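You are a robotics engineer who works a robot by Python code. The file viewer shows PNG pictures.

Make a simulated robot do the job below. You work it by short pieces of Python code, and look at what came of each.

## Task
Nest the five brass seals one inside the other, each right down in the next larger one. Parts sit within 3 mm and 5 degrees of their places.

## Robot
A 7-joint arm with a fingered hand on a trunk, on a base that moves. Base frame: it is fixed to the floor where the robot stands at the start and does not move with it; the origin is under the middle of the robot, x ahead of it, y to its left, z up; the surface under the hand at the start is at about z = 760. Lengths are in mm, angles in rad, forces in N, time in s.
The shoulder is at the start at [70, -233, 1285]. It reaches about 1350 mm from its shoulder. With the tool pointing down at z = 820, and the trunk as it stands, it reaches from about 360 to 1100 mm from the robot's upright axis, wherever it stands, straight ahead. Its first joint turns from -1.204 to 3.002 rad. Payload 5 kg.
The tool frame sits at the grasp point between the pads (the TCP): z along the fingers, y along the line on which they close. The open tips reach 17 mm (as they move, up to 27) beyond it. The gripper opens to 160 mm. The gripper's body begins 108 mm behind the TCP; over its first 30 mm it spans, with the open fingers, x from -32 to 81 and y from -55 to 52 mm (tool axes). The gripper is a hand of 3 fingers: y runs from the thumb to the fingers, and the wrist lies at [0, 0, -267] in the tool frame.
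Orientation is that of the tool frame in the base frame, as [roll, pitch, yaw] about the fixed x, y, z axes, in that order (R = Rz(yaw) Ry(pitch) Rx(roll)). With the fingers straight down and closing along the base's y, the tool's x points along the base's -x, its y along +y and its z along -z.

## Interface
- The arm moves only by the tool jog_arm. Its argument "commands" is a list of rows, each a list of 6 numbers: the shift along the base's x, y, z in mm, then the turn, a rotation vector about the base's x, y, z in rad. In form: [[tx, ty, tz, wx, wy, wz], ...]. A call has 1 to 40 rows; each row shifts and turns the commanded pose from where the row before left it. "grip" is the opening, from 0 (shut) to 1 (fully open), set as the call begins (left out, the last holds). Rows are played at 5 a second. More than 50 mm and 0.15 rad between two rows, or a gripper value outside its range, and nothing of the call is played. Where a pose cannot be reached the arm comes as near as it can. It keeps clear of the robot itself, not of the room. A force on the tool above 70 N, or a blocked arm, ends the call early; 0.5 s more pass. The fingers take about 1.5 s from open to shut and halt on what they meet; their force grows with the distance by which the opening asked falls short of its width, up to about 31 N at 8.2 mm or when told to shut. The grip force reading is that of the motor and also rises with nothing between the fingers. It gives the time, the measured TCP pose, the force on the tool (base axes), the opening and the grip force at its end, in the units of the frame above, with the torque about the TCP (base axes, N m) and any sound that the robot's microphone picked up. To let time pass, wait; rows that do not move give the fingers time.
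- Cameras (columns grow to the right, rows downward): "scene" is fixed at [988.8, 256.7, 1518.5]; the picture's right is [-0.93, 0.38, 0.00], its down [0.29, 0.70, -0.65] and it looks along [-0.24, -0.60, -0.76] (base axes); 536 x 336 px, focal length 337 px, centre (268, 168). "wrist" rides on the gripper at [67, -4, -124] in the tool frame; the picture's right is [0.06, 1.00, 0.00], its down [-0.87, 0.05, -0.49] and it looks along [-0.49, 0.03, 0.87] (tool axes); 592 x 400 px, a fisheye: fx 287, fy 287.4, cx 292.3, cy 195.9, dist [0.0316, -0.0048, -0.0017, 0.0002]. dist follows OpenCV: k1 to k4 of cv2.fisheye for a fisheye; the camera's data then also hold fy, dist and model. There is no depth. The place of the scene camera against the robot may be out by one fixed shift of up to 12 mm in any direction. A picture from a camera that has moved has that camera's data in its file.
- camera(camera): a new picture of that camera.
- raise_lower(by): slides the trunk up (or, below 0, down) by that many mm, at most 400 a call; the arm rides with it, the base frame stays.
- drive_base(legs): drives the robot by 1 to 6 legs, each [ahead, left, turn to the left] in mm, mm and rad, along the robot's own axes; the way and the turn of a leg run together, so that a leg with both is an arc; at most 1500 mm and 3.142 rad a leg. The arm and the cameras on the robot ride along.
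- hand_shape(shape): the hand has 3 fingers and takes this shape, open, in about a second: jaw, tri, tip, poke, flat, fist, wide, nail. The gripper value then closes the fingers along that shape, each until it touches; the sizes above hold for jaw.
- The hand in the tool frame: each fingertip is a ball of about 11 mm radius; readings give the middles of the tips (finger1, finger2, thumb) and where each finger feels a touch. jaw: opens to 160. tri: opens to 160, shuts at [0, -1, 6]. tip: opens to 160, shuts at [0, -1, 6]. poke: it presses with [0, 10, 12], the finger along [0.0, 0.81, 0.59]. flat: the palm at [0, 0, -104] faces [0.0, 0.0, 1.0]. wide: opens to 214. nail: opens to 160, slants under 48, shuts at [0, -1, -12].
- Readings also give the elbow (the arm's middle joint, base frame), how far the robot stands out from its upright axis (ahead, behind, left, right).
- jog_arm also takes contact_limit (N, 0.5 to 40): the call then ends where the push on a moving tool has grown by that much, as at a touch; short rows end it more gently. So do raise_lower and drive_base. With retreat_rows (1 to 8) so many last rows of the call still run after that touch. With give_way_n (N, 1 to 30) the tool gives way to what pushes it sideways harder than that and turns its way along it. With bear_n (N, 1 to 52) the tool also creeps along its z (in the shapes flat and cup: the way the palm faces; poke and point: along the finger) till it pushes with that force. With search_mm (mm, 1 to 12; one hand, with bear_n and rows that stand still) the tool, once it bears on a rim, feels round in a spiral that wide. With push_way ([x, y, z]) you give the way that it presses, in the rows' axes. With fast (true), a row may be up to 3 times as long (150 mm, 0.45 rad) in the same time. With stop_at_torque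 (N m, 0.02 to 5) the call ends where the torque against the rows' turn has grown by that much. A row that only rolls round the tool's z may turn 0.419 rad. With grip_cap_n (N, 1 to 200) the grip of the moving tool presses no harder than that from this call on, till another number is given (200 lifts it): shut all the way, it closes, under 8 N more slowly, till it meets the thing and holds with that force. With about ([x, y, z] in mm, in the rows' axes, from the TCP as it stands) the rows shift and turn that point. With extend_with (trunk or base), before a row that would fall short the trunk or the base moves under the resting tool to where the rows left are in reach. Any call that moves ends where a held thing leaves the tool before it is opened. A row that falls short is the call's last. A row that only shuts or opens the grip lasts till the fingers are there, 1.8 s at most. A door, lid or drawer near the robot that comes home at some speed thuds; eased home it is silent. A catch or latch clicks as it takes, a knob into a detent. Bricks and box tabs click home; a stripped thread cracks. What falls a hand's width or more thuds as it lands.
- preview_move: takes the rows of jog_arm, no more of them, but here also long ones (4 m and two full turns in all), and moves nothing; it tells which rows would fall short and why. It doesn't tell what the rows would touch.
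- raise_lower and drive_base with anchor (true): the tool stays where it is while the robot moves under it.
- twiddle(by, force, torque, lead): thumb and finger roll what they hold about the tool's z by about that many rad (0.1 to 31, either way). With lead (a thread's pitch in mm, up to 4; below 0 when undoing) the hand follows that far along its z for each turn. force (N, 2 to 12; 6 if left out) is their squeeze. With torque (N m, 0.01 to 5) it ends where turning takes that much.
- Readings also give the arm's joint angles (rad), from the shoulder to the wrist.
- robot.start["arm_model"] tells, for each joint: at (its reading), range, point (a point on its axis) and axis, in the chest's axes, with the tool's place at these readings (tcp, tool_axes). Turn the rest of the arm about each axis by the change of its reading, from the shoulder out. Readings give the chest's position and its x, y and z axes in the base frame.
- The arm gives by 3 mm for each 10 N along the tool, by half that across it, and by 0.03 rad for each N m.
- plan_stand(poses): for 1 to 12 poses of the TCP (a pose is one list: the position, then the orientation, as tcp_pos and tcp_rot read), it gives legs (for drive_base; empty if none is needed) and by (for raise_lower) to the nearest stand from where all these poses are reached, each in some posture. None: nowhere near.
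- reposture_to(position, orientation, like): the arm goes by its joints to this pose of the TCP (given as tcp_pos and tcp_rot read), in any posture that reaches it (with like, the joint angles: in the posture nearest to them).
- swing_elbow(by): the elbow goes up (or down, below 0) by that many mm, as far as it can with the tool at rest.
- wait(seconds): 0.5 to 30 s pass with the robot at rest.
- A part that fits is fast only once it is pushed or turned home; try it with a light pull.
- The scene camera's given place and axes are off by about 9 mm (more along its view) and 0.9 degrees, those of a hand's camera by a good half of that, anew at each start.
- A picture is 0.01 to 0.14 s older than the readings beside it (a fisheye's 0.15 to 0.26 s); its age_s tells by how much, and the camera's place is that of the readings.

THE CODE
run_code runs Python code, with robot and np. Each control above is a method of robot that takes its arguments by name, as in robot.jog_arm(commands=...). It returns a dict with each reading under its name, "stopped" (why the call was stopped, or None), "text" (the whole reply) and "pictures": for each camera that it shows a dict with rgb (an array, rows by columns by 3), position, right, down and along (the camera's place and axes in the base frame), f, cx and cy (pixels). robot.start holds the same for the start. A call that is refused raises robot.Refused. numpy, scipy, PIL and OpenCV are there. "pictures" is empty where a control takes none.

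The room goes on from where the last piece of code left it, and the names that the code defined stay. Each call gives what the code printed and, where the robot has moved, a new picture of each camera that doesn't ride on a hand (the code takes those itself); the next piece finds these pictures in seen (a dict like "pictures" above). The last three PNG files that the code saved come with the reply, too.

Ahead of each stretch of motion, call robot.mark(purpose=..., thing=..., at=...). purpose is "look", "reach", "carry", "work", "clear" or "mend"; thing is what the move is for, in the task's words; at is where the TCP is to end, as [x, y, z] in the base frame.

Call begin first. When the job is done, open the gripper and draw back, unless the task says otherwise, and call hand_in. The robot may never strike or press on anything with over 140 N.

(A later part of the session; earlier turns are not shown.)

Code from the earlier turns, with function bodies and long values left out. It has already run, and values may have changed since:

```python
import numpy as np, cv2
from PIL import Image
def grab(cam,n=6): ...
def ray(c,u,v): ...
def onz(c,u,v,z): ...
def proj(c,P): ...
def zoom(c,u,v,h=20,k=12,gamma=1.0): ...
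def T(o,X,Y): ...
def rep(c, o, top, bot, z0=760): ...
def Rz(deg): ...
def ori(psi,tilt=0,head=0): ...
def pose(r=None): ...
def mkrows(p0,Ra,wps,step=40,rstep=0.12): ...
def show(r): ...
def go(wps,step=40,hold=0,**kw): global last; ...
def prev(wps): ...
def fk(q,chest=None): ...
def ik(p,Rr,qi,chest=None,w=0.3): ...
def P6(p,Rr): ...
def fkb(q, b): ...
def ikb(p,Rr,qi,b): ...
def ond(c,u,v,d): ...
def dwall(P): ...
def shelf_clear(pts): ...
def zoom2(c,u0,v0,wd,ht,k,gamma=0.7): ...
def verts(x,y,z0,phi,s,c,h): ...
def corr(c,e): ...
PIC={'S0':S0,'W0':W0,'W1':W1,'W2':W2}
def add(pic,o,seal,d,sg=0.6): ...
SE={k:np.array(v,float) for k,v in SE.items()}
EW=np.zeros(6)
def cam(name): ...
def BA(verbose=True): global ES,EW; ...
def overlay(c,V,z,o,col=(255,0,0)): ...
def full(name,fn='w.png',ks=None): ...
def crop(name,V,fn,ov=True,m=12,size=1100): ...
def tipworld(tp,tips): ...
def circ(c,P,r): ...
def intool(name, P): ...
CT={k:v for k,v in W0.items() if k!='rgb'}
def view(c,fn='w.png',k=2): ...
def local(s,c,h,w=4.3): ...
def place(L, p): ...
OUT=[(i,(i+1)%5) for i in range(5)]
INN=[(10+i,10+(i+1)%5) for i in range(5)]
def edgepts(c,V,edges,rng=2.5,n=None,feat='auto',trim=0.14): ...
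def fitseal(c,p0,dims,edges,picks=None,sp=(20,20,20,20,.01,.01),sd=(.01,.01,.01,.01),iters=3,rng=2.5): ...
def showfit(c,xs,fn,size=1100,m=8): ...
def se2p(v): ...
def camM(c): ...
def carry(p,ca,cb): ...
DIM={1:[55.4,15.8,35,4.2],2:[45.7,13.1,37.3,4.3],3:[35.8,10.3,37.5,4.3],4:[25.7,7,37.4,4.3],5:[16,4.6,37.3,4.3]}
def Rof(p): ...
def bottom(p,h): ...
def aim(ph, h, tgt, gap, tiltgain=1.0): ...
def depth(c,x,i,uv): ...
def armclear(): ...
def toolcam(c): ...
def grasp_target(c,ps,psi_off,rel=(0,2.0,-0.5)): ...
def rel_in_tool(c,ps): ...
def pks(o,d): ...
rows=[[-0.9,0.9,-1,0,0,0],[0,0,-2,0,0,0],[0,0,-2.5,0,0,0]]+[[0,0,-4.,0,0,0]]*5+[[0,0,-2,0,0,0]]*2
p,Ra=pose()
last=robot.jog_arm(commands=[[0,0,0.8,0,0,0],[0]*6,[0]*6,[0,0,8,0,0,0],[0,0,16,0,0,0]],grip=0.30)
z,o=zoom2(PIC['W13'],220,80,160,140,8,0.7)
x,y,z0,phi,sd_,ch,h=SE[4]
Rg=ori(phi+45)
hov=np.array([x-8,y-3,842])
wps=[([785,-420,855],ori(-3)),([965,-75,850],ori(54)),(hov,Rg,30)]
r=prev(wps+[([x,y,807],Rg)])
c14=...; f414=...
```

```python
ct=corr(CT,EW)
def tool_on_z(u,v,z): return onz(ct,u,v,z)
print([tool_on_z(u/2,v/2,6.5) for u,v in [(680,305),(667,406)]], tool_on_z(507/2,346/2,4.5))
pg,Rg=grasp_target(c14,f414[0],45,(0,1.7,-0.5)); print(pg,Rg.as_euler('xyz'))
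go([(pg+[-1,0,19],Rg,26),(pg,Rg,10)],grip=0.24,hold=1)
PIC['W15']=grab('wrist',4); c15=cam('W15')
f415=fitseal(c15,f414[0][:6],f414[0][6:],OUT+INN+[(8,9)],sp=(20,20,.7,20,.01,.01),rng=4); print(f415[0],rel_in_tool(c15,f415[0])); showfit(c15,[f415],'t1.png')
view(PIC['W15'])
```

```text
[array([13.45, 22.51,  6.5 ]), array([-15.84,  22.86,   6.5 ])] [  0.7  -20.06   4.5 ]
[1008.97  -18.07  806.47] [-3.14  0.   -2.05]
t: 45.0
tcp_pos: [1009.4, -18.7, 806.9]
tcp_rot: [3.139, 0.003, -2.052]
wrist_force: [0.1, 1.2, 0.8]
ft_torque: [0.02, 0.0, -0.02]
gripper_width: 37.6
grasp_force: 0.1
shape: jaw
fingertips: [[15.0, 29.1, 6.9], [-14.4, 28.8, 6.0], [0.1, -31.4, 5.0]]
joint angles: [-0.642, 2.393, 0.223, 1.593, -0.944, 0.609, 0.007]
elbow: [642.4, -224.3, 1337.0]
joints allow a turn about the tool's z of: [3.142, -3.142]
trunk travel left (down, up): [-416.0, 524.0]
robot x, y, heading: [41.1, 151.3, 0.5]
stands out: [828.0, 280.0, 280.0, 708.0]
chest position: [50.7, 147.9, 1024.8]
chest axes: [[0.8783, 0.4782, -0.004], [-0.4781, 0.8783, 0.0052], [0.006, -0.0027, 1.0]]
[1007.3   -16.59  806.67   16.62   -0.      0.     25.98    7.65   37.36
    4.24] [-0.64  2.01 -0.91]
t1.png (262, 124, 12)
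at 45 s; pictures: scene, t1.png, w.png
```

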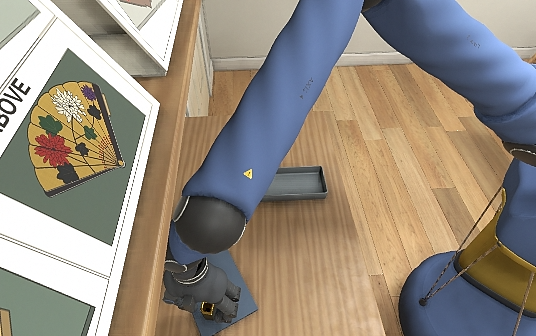

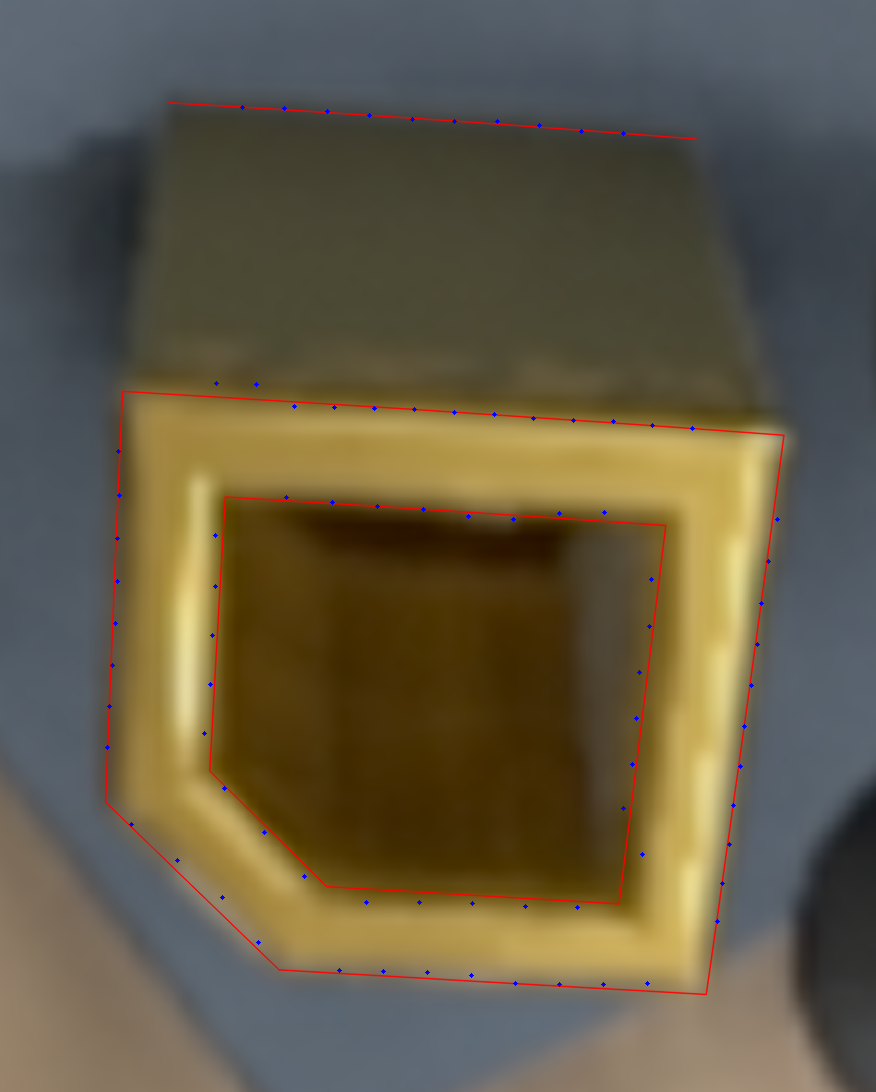

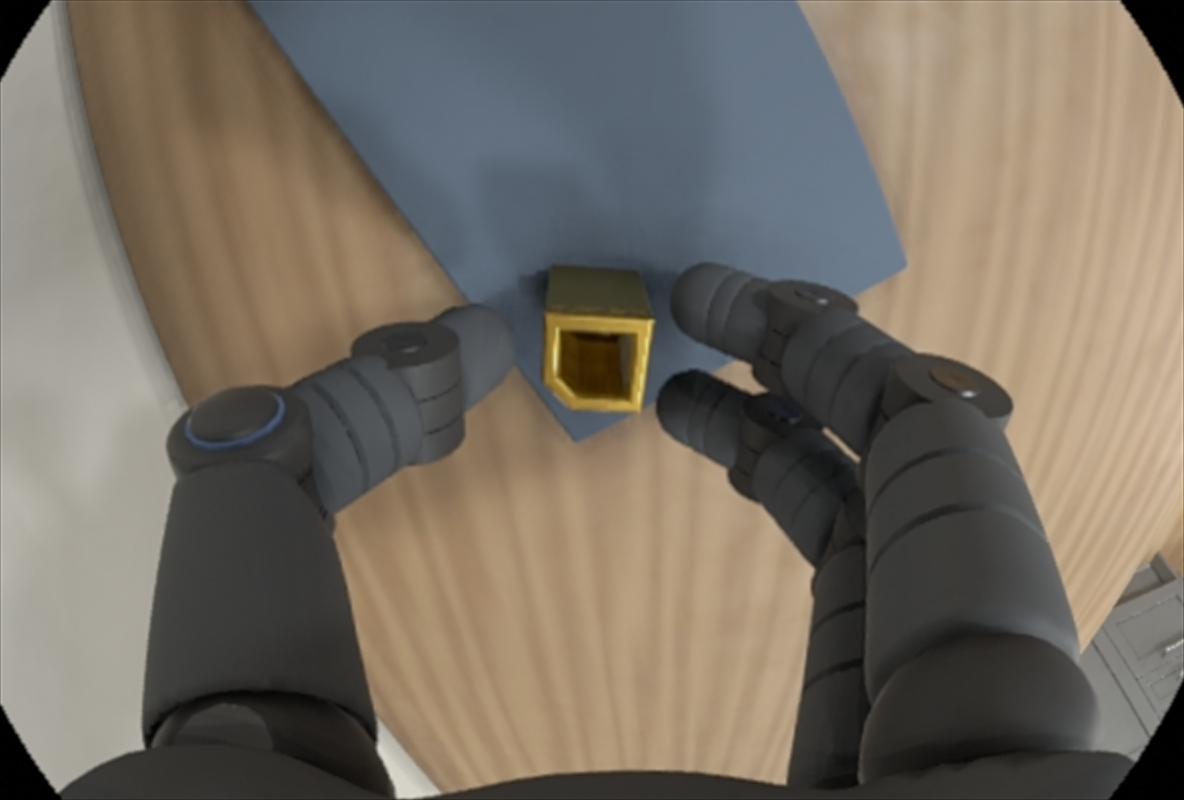

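```python
last=robot.jog_arm(commands=[[0]*6],grip=0.07,grip_cap_n=14); print(last['text'])
PIC['G6']=grab('wrist',4); cg=cam('G6')
p0=carry(f415[0][:6],c15,cg)
fg=fitseal(cg,p0,f414[0][6:],OUT+INN+[(8,9),(4,9)],sp=(20,20,.2,20,2,2),rng=4); print(p0,fg[0],rel_in_tool(cg,fg[0])); showfit(cg,[fg],'t1.png',m=25)
```

```text
t: 46.0
tcp_pos: [1009.7, -17.1, 804.1]
tcp_rot: [3.139, 0.005, -2.052]
wrist_force: [-0.1, 0.1, -0.6]
mean force: [-0.33, 0.06, 0.09]
ft_torque: [-0.03, -0.01, 0.03]
gripper_width: 24.2
grasp_force: 14.4
shape: jaw
fingertips: [[14.6, 21.6, 6.0], [-14.9, 22.4, 6.2], [-0.1, -22.7, 4.5]]
touch: [[13.0, 13.8, 5.8], [-12.6, 12.4, 5.1], [0.1, -12.2, 4.2]]
joint angles: [-0.642, 2.393, 0.225, 1.595, -0.942, 0.607, 0.009]
elbow: [642.4, -224.3, 1337.0]
joints allow a turn about the tool's z of: [3.142, -3.142]
trunk travel left (down, up): [-416.0, 524.0]
robot x, y, heading: [41.1, 151.3, 0.5]
stands out: [828.0, 280.0, 280.0, 709.0]
chest position: [51.0, 147.9, 1024.7]
chest axes: [[0.8783, 0.4782, -0.0041], [-0.4781, 0.8783, 0.0054], [0.0062, -0.0028, 1.0]]
[1007.59  -16.42  807.14   16.57    0.04   -0.06] [1008.09  -16.23  807.64   18.09   -0.58   -1.08   25.99    7.65   37.36
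    4.24] [-1.05  1.66 -1.41]
t1.png (244, 108, 8)
at 46 s; pictures: scene, t1.png
```

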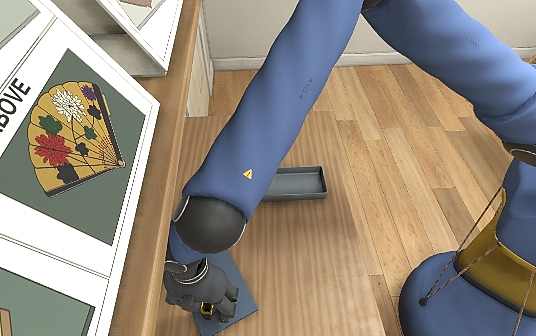

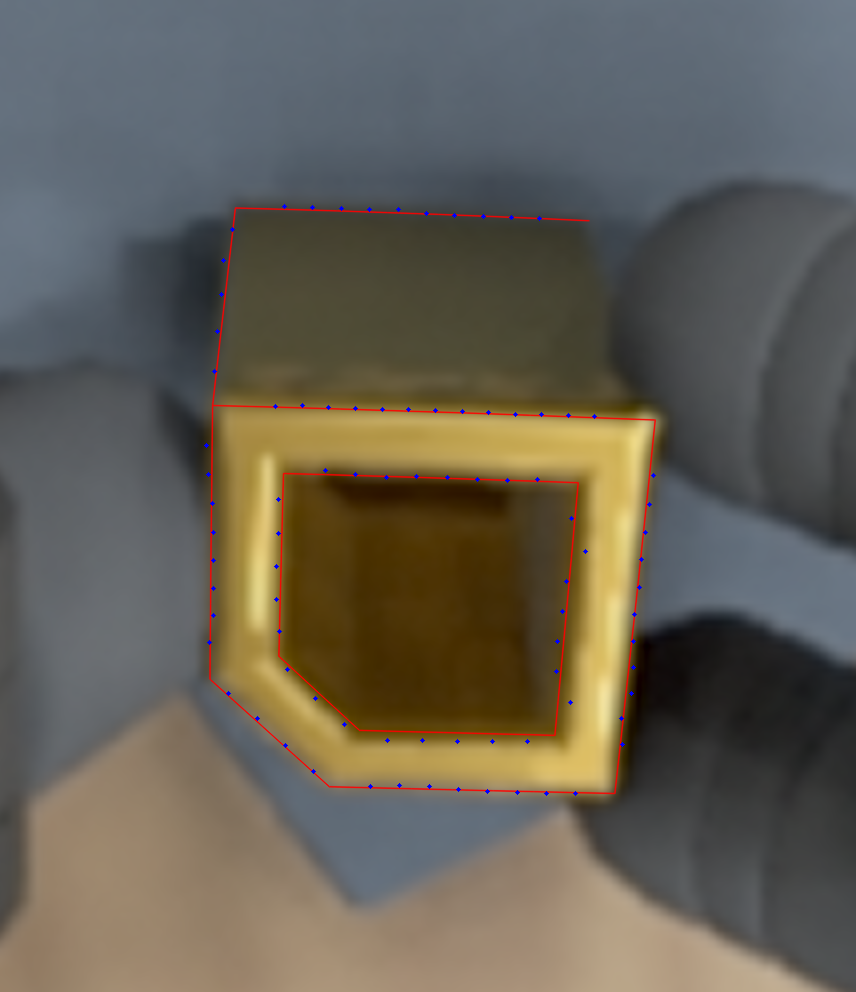

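```python
p,Rg=pose()
T3=np.array([757,-473.3,815,-55,0,0.])
Rp=ori(T3[3]+45-1)
pa=np.array([T3[0],T3[1],866])+Rp.apply([-42,0,0]); print(pa)
wps=[(p+[-1,0,12],Rg,12),(p+[-20,-6,44],Rg,40),([940,-100,866],ori(50)),([820,-430,870],ori(-4)),(pa,Rp,30)]
r=prev(wps)
if 'every row' in r['text']:
    robot.mark(purpose='carry',thing='second-smallest brass seal',at=[756.,-474.,830.])
    go(wps,step=45,hold=1)
    PIC['W16']=grab('wrist',4); view(PIC['W16']); c16=cam('W16')
    DIM[4]=[25.9,7.6,37.4,4.3]
    ph=carry(fg[0][:6],cg,c16); ph[2]-=0.5
    fh=fitseal(c16,ph,DIM[4],OUT+INN+[(8,9),(4,9),(3,8,0.7,0.95)],sp=(20,20,.2,20,1,1),sd=(.2,.2,.3,.2),rng=3); print(ph,fh[0],rel_in_tool(c16,fh[0]),bottom(fh[0],37.4))
    showfit(c16,[fh],'t1.png')
    o=crop('W16',place(local(*DIM[1]),np.array([757,-473.3,800,-55,0,0]))[:5],'t2.png',ov=False,m=8)
```

```text
[ 798.23 -481.31  866.  ]
every row is in reach
fingertips at the last pose, as now bent (base frame): [[787.0, -458.0, 861.0], [817.0, -464.0, 861.0], [794.0, -504.0, 864.0]]
t: 49.8
tcp_pos: [797.9, -482.1, 867.5]
tcp_rot: [-3.134, 0.001, 2.957]
wrist_force: [-0.5, -0.5, -1.8]
ft_torque: [-0.05, 0.0, -0.04]
gripper_width: 23.8
grasp_force: 13.6
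shape: jaw
fingertips: [[14.7, 20.9, 6.4], [-15.6, 20.9, 6.7], [-0.1, -22.7, 4.5]]
touch: [[12.7, 12.2, 6.1], [-13.1, 13.0, 5.9], [-0.1, -13.0, 3.8]]
joint angles: [0.351, 2.218, -0.731, 1.695, -1.194, 0.548, 0.569]
elbow: [368.0, -467.8, 1337.1]
joints allow a turn about the tool's z of: [2.443, -3.84]
trunk travel left (down, up): [-416.0, 524.0]
robot x, y, heading: [41.1, 151.3, 0.5]
stands out: [427.0, 280.0, 280.0, 983.0]
chest position: [49.2, 144.7, 1026.6]
chest axes: [[0.8783, 0.4781, -0.0014], [-0.4781, 0.8783, 0.0066], [0.0044, -0.0051, 1.0]]
[ 799.77 -480.4   869.71  -55.     -1.79    0.58] [ 799.75 -480.33  869.69  -54.19   -2.06    0.19   25.77    7.48   37.4
    4.39] [-1.02  1.73 -0.88] [ 799.63 -481.68  832.31]
t1.png (262, 126, 12)
t2.png (248, 25, 10)
at 50 s; pictures: scene, w.png, t1.png, t2.png
```

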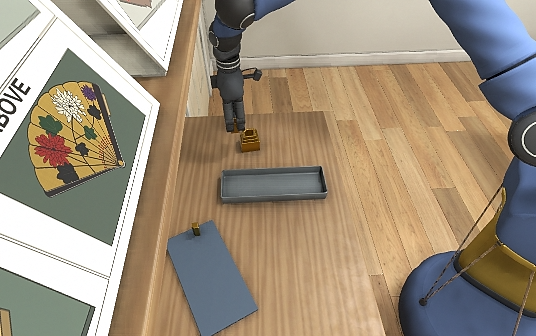

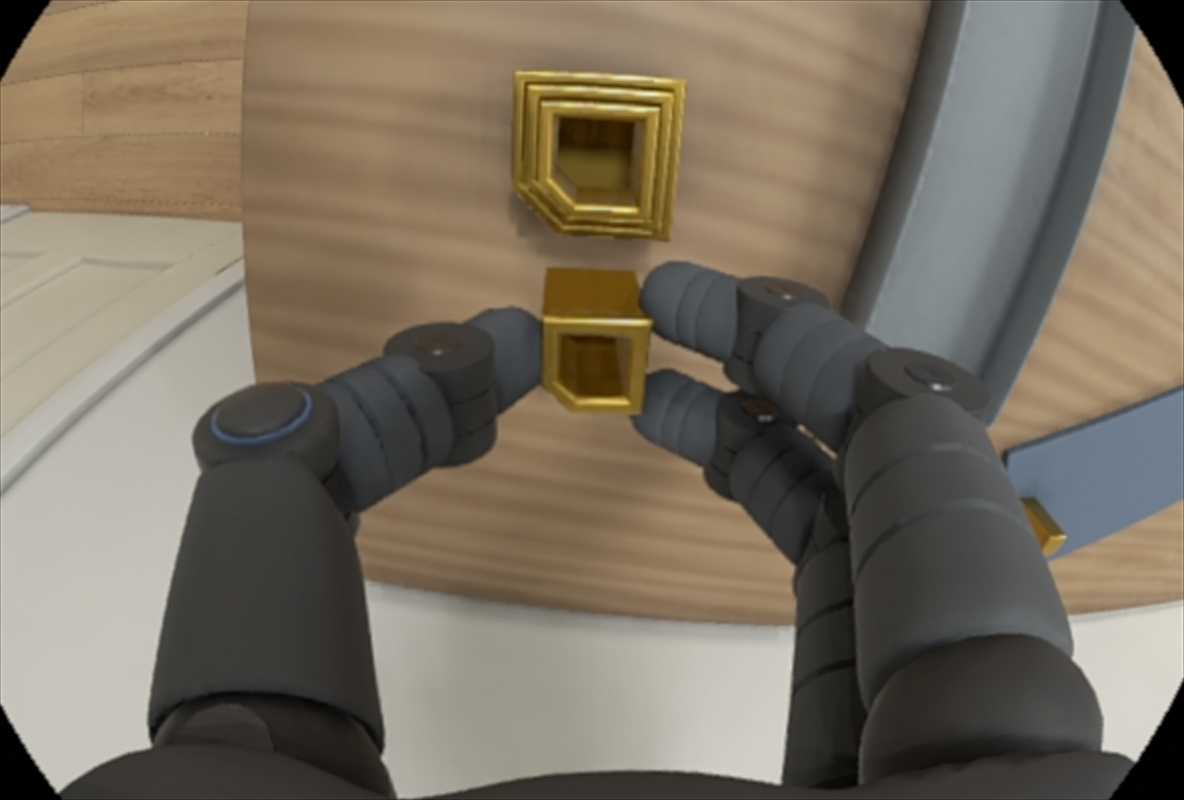

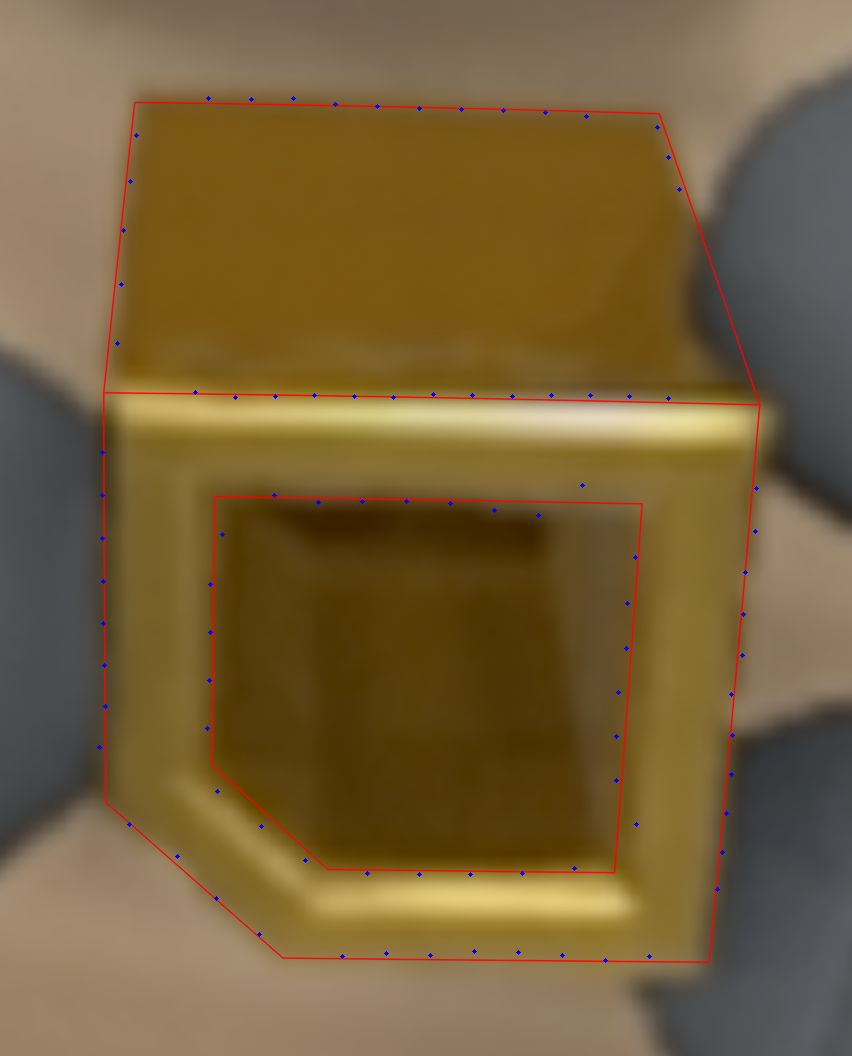

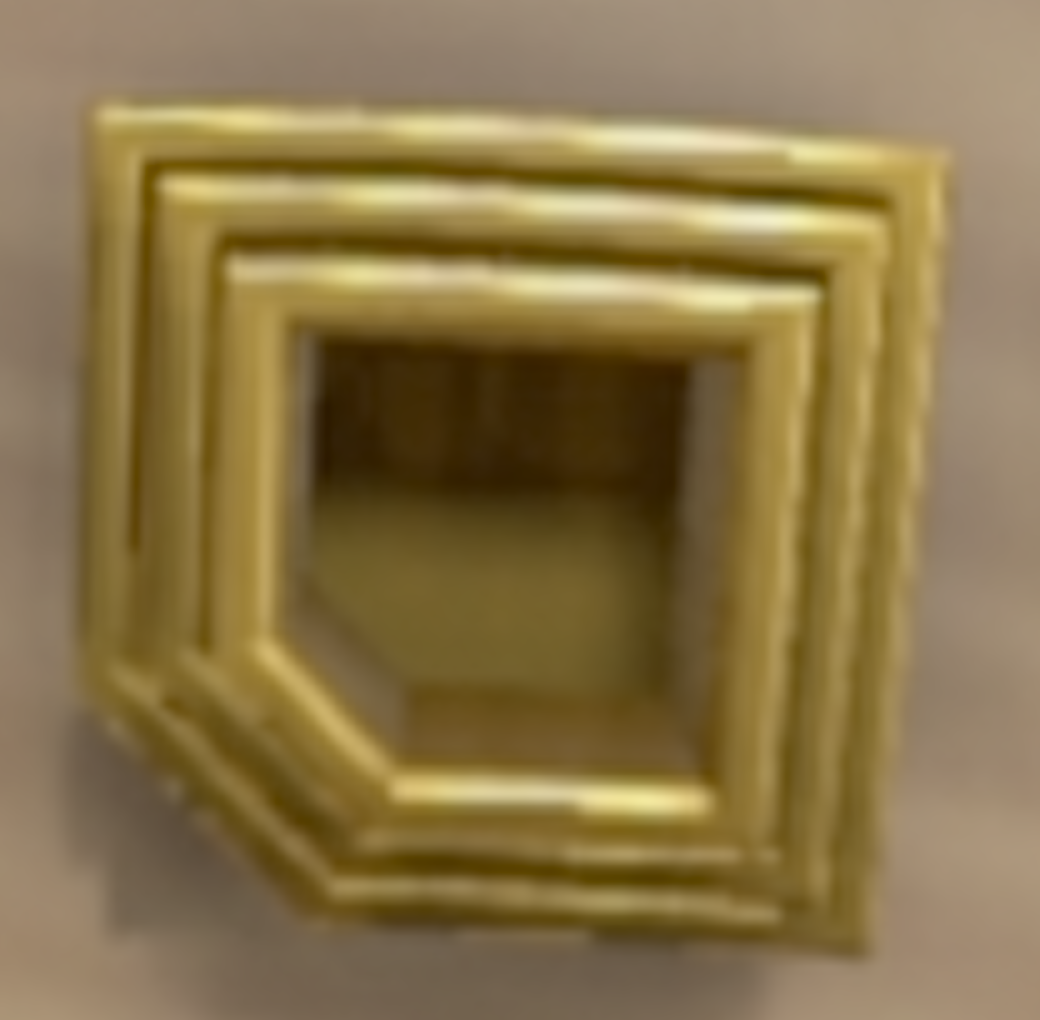

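```python
o=(248,25,10)
ft=fitseal(c16,T3,DIM[3],[],picks=pks(o,{14:(290,325),13:(748,355),12:(712,785),11:(402,772),10:(274,642),4:(222,252),3:(823,283)}),sp=(5,5,1,3,.01,.01),sd=(.2,.3,.01,.2)); print(ft[0])
fo=fitseal(c16,np.r_[ft[0][:2],799.8,-55,0,0],DIM[1],[],picks=pks(o,{4:(88,98),3:(953,148),2:(870,958),1:(315,922),0:(78,690)}),sp=(5,5,1,3,.01,.01),sd=(.3,.3,.01,.01)); print(fo[0])
T3=ft[0][:6].copy(); T3[2]=815.0; T3[3]=(ft[0][3]*2+fo[0][3])/3
pt,Rt=aim(fh[0],37.4,T3,3.5,0.9); print(pt,Rt.as_euler('xyz'))
go([(pt+[3,-0.5,8],Rt,30),(pt,Rt,5)],hold=1)
PIC['W17']=grab('wrist',4); c17=cam('W17')
ph17=carry(fh[0][:6],c16,c17); print(ph17,bottom(ph17,37.4))
z,o=zoom2(c17,235,85,130,100,11,0.7); Image.fromarray(z).save('t2.png')
```

```text
[ 757.68 -473.73  815.43  -55.28   -0.     -0.     36.02   10.46   37.3
    4.31]
[ 757.76 -473.99  800.16  -55.25   -0.      0.     55.44   16.07   35.
    4.2 ]
[ 755.82 -475.26  853.65] [ 3.12 -0.    2.94]
t: 51.1
tcp_pos: [755.9, -475.4, 855.0]
tcp_rot: [3.12, -0.007, 2.935]
wrist_force: [0.7, -0.2, -1.9]
ft_torque: [0.0, 0.01, 0.01]
gripper_width: 23.8
grasp_force: 14.1
shape: jaw
fingertips: [[14.7, 20.9, 6.4], [-15.6, 20.9, 6.7], [-0.1, -22.7, 4.5]]
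touch: [[12.9, 13.2, 5.5], [-13.7, 12.4, 5.6], [-0.2, -13.3, 3.7]]
joint angles: [0.464, 2.241, -0.829, 1.789, -1.171, 0.534, 0.613]
elbow: [328.0, -481.7, 1329.1]
joints allow a turn about the tool's z of: [2.443, -3.84]
trunk travel left (down, up): [-416.0, 524.0]
robot x, y, heading: [41.1, 151.3, 0.5]
stands out: [394.0, 280.0, 280.0, 958.0]
chest position: [48.8, 144.4, 1026.6]
chest axes: [[0.8784, 0.478, -0.0009], [-0.478, 0.8783, 0.0066], [0.004, -0.0054, 1.0]]
[ 756.92 -473.52  855.88  -55.34   -0.18    0.12] [ 756.84 -473.63  818.48]
at 51 s; pictures: scene, t2.png
```

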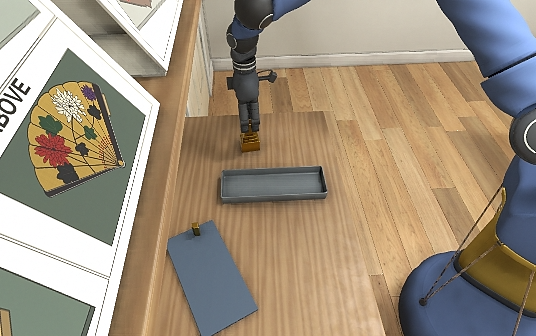

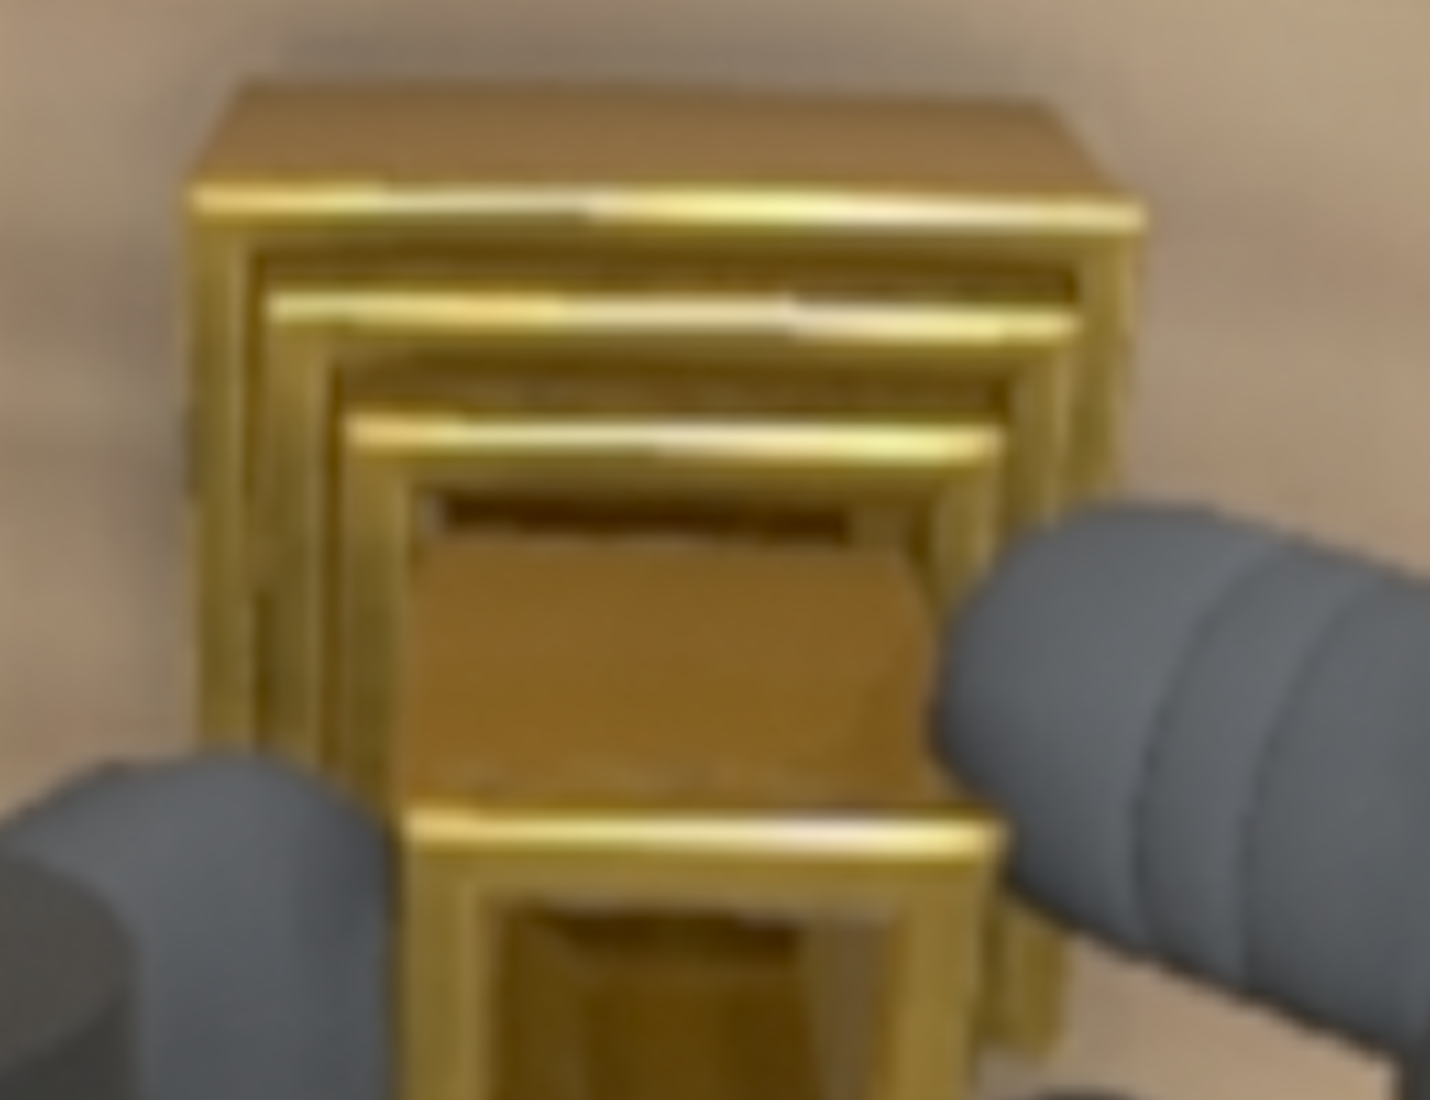

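```python
o=(235,85,11)
ft2=fitseal(c17,T3,ft[0][6:],[],picks=pks(o,{4:(343,410),3:(1005,424),14:(415,487),13:(932,499)}),sp=(5,5,.3,1,.01,.01)); print(ft2[0])
fh2=fitseal(c17,ph17,fh[0][6:],[],picks=pks(o,{9:(421,537),8:(900,548),4:(402,808),3:(1005,817)}),sp=(1,1,.3,.5,.5,.5)); print(fh2[0],bottom(fh2[0],37.4))
m=(onz(c17,*T(o,415,487),815)+onz(c17,*T(o,932,499),815))/2; f=(onz(c17,*T(o,421,537),818.5)+onz(c17,*T(o,900,548),818.5))/2
u=np.array([np.cos(np.radians(-10.2)),np.sin(np.radians(-10.2)),0]); v=np.cross([0,0,1],u)
print((f-m)@u,(f-m)@v)
d1=-((f-m)@u-0.85)*u-((f-m)@v)*v; d2=ft2[0][:2]-bottom(fh2[0],37.4)[:2]; print(d1,d2)
d=(d1[:2]+d2)/2
if np.linalg.norm(d)<2.5:
    rows=[[float(d[0]),float(d[1]),-1,0,0,0],[0,0,-2,0,0,0],[0,0,-2.5,0,0,0]]+[[0,0,-4.,0,0,0]]*5+[[0,0,-2,0,0,0]]*2
    last=robot.jog_arm(commands=rows,contact_limit=3.5); print(last['text'])
    PIC['G7']=grab('wrist',4)
    z,o=zoom2(PIC['G7'],220,85,160,140,8,0.7); Image.fromarray(z).save('t2.png')
```

```text
[ 755.61 -472.65  815.04  -55.19   -0.     -0.     36.02   10.46   37.3
    4.31]
[ 756.77 -473.08  855.9   -55.38   -0.64    0.44   25.77    7.48   37.4
    4.39] [ 756.48 -473.49  818.5 ]
1.7605774259878149 -0.7796223226958385
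[-0.76  0.93 -0.  ] [-0.86  0.85]
t: 53.5
tcp_pos: [756.8, -474.2, 831.4]
tcp_rot: [3.118, -0.007, 2.935]
wrist_force: [0.6, -0.2, -0.9]
ft_torque: [0.05, 0.0, -0.02]
gripper_width: 23.9
grasp_force: 14.5
shape: jaw
fingertips: [[14.7, 20.9, 6.4], [-15.6, 20.9, 6.7], [-0.1, -22.7, 4.5]]
touch: [[12.4, 13.7, 7.5], [-12.7, 14.1, 6.1], [0.0, -14.1, 3.2]]
joint angles: [0.478, 2.218, -0.859, 1.801, -1.15, 0.503, 0.627]
elbow: [328.9, -487.7, 1318.8]
joints allow a turn about the tool's z of: [2.443, -4.014]
trunk travel left (down, up): [-416.0, 524.0]
robot x, y, heading: [41.1, 151.3, 0.5]
stands out: [394.0, 280.0, 280.0, 957.0]
chest position: [48.7, 144.4, 1026.6]
chest axes: [[0.8783, 0.4781, -0.0009], [-0.4781, 0.8783, 0.0066], [0.0039, -0.0053, 1.0]]
stopped in row 9: the force on the tool changed by as much as was asked; the commanded pose now lies on the row's line, as far along as the tool got
at 53 s; pictures: scene, t2.png
```

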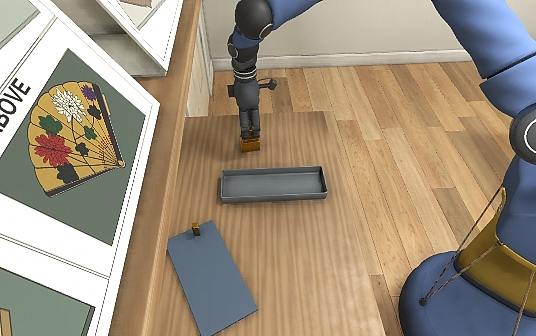

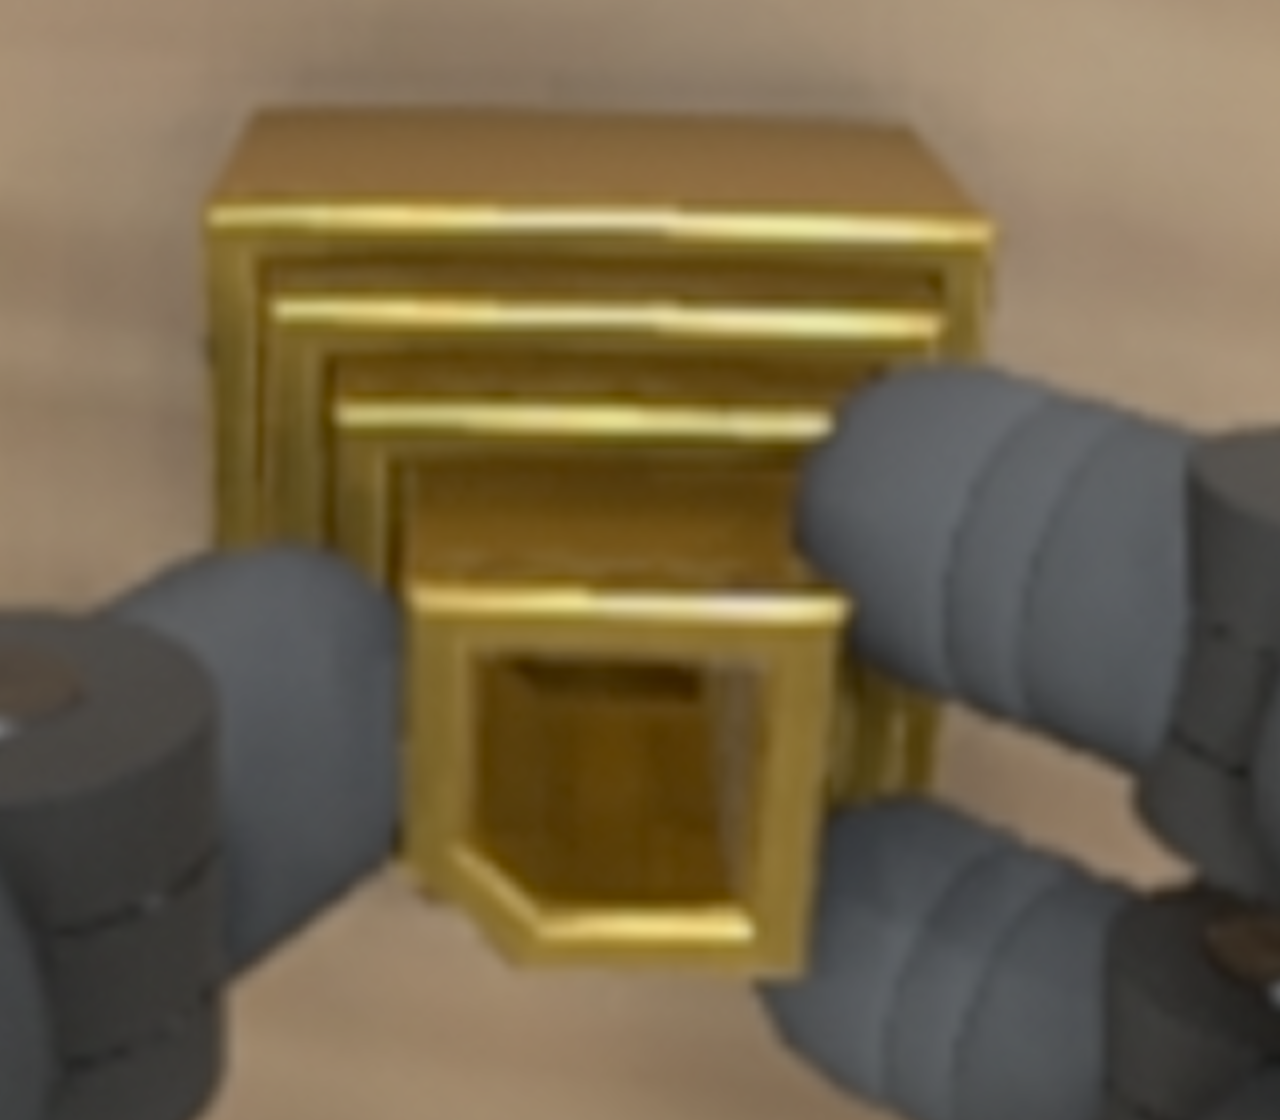

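```python
p,Ra=pose()
robot.mark(purpose='clear',thing='second-smallest brass seal',at=(p+[0,0,27]).tolist())
last=robot.jog_arm(commands=[[0,0,0.8,0,0,0],[0]*6,[0]*6,[0,0,8,0,0,0],[0,0,18,0,0,0]],grip=0.24); print(last['text'])
PIC['W18']=grab('wrist',4); c18=cam('W18')
z,o=zoom2(PIC['W18'],220,80,160,140,8,0.7); Image.fromarray(z).save('t2.png')
```

```text
t: 55.8
tcp_pos: [756.0, -475.5, 856.2]
tcp_rot: [3.12, -0.007, 2.935]
wrist_force: [0.3, -0.1, 0.1]
ft_torque: [0.01, 0.0, -0.01]
gripper_width: 39.2
grasp_force: 0.1
shape: jaw
fingertips: [[15.3, 29.6, 6.2], [-14.7, 29.5, 6.3], [0.0, -31.1, 5.0]]
joint angles: [0.466, 2.243, -0.827, 1.791, -1.173, 0.536, 0.613]
elbow: [325.1, -483.9, 1330.8]
joints allow a turn about the tool's z of: [2.443, -3.84]
trunk travel left (down, up): [-416.0, 524.0]
robot x, y, heading: [41.1, 151.3, 0.5]
stands out: [397.0, 280.0, 280.0, 962.0]
chest position: [48.7, 144.5, 1026.6]
chest axes: [[0.8783, 0.4781, -0.0009], [-0.4781, 0.8783, 0.0065], [0.0039, -0.0053, 1.0]]
at 56 s; pictures: scene, t2.png
```

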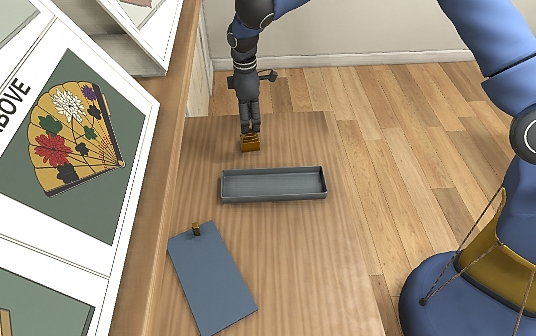

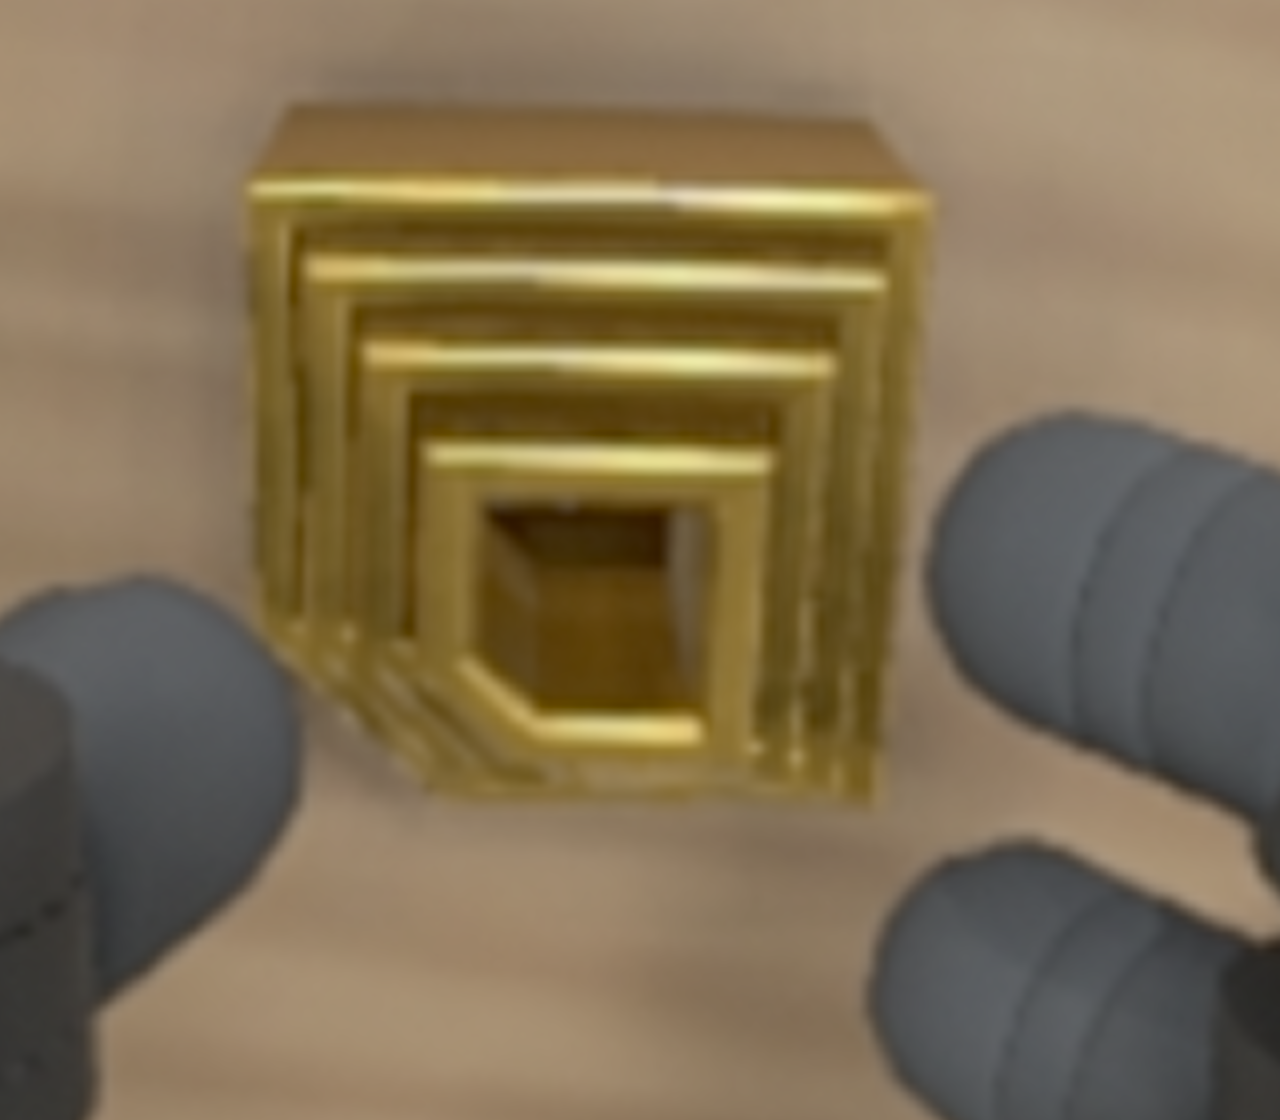

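```python
x,y,z0,phi,sd_,ch,h=SE[5]
Rg=ori(phi+45)
hov=np.array([x-10,y-2,841])
wps=[([795,-435,864],ori(2)),([935,-255,852],ori(68)),(hov,Rg,25)]
r=prev(wps+[([x,y,807],Rg)])
if 'every row' in r['text']:
    robot.mark(purpose='reach',thing='smallest brass seal',at=[float(x),float(y),807.])
    last=robot.hand_shape(shape='tip'); show(last)
    go(wps,step=42,grip=0.21,hold=1); armclear()
    PIC['W19']=grab('wrist',4)
    c19=cam('W19')
    f519=fitseal(c19,se2p(SE[5]),DIM[5],OUT+[(8,9),(3,8),(4,9)],sp=(20,20,.01,20,.01,.01),sd=(1,1,1,.5),rng=4); print(f519[0]); showfit(c19,[f519],'t1.png')
    full('W19',ks=[5])
```

```text
every row is in reach
fingertips at the last pose, as now bent (base frame): [[954.0, -225.0, 802.0], [961.0, -196.0, 802.0], [1017.0, -222.0, 803.0]]
stopped None | t 56.7 | tcp_pos [755.8, -475.5, 856.3] | tcp_rot [3.12, -0.007, 2.935] | wrist_force [-0.3, -0.4, 0.2] | ft_torque [0.02, 0.0, 0.0] | gripper_width 158.6 | grasp_force 0.0 | fingertips [[15.5, 88.1, 6.8], [-13.9, 88.1, 7.2], [1.1, -90.3, 6.5]] | joint angles [0.466, 2.244, -0.827, 1.791, -1.175, 0.536, 0.613] | elbow [325.1, -483.9, 1330.8] | 
t: 60.5
tcp_pos: [976.5, -218.1, 840.4]
tcp_rot: [3.134, -0.002, -1.765]
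wrist_force: [0.4, 1.0, 0.5]
ft_torque: [0.0, -0.01, 0.01]
gripper_width: 34.2
grasp_force: 0.1
shape: tip
fingertips: [[15.9, 27.0, 6.3], [-15.4, 26.9, 6.0], [-1.1, -29.5, 4.7]]
joint angles: [-0.361, 2.321, -0.154, 1.607, -0.922, 0.668, -0.525]
elbow: [564.5, -307.3, 1367.0]
joints allow a turn about the tool's z of: [3.665, -2.618]
trunk travel left (down, up): [-416.0, 524.0]
robot x, y, heading: [41.1, 151.3, 0.5]
stands out: [714.0, 280.0, 280.0, 848.0]
chest position: [50.3, 145.9, 1025.8]
chest axes: [[0.8783, 0.4781, -0.0029], [-0.4781, 0.8783, 0.0059], [0.0054, -0.0038, 1.0]]
shelf clearance of link axes 90 [ 563. -305. 1367.] [ 928. -176. 1188.]
[ 984.56 -217.54  806.63   34.76    0.     -0.     16.12    4.82   37.46
    4.3 ]
t1.png (257, 118, 14)
at 60 s; pictures: scene, t1.png, w.png
```

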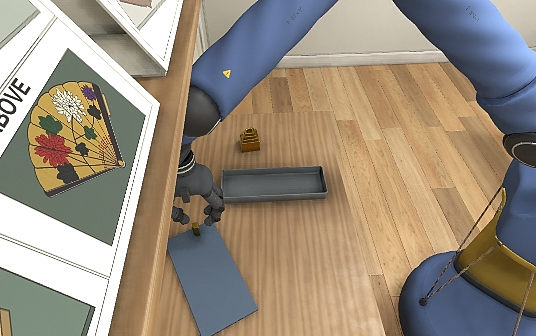

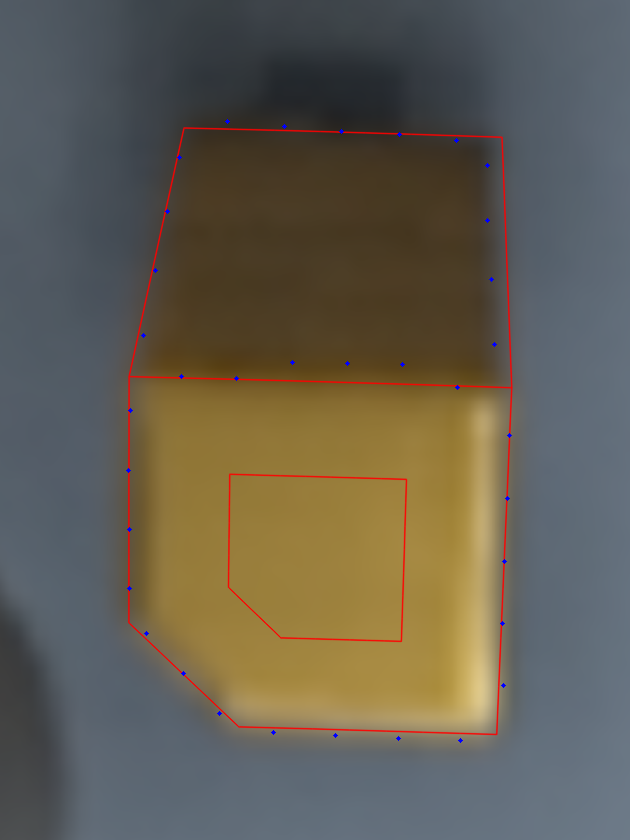

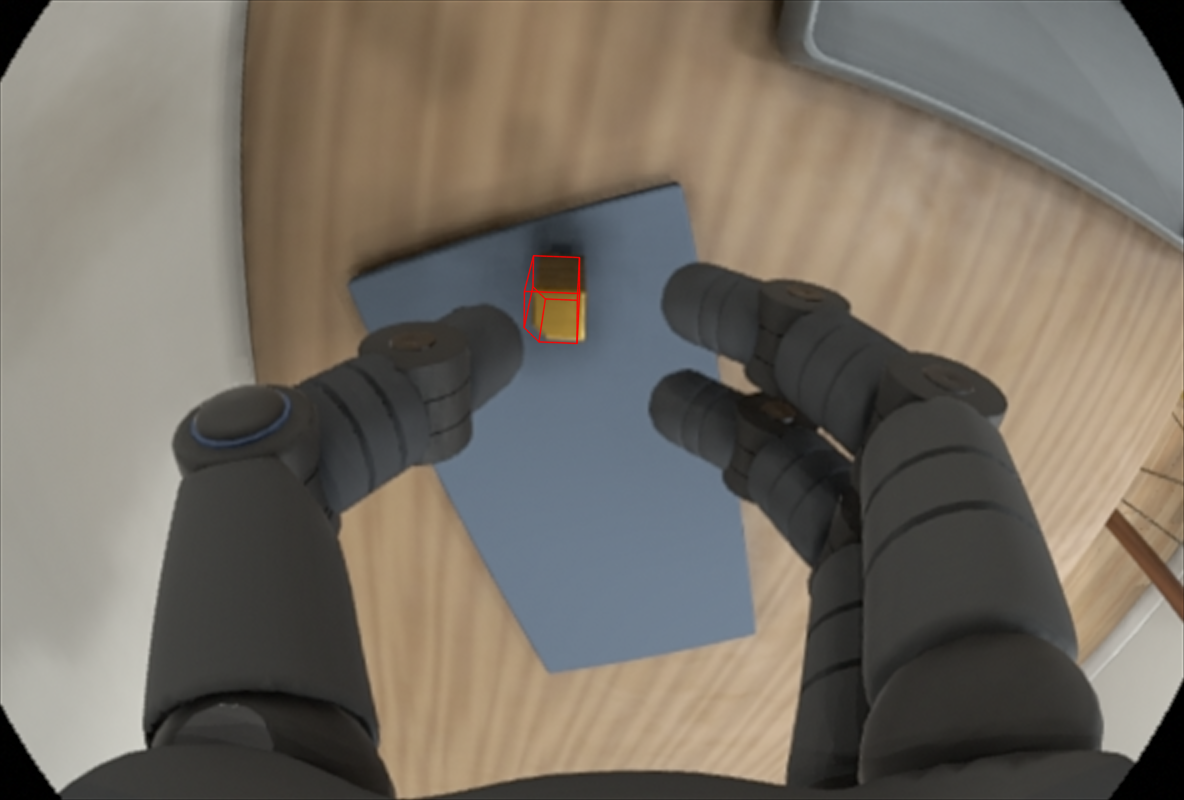

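```python
ps=f519[0][:6].copy(); ps[3]=34.4
pg,Rg=grasp_target(c19,ps,45,(-0.7,2.8,-0.7)); print(pg,Rg.as_euler('xyz'))
go([(pg+[-0.5,0,19],Rg,26),(pg,Rg,10)],grip=0.15,hold=1)
PIC['W20']=grab('wrist',4); c20=cam('W20')
f520=fitseal(c20,ps,f519[0][6:],OUT+[(8,9),(3,8),(4,9)],sp=(20,20,.5,20,.01,.01),rng=4); print(f520[0],rel_in_tool(c20,f520[0])); showfit(c20,[f520],'t1.png',m=40)
```

```text
[ 987.32 -218.4   805.3 ] [-3.14 -0.   -1.75]
t: 61.4
tcp_pos: [987.5, -218.4, 804.8]
tcp_rot: [-3.141, 0.004, -1.756]
wrist_force: [-0.3, 0.2, 0.7]
ft_torque: [-0.01, 0.0, 0.01]
gripper_width: 25.1
grasp_force: 0.1
shape: tip
fingertips: [[15.5, 23.0, 6.2], [-15.4, 22.8, 6.2], [0.2, -24.4, 5.3]]
joint angles: [-0.412, 2.292, -0.136, 1.595, -0.887, 0.628, -0.52]
elbow: [575.7, -308.6, 1348.5]
joints allow a turn about the tool's z of: [3.665, -2.793]
trunk travel left (down, up): [-416.0, 524.0]
robot x, y, heading: [41.1, 151.3, 0.5]
stands out: [721.0, 280.0, 280.0, 854.0]
chest position: [50.8, 145.8, 1025.8]
chest axes: [[0.8783, 0.4782, -0.0034], [-0.4781, 0.8783, 0.0062], [0.0059, -0.0038, 1.0]]
[ 986.1  -218.34  806.19   33.5    -0.     -0.     16.12    4.82   37.47
    4.3 ] [-0.04  1.49  0.76]
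t1.png (239, 98, 8)
at 61 s; pictures: scene, t1.png
```

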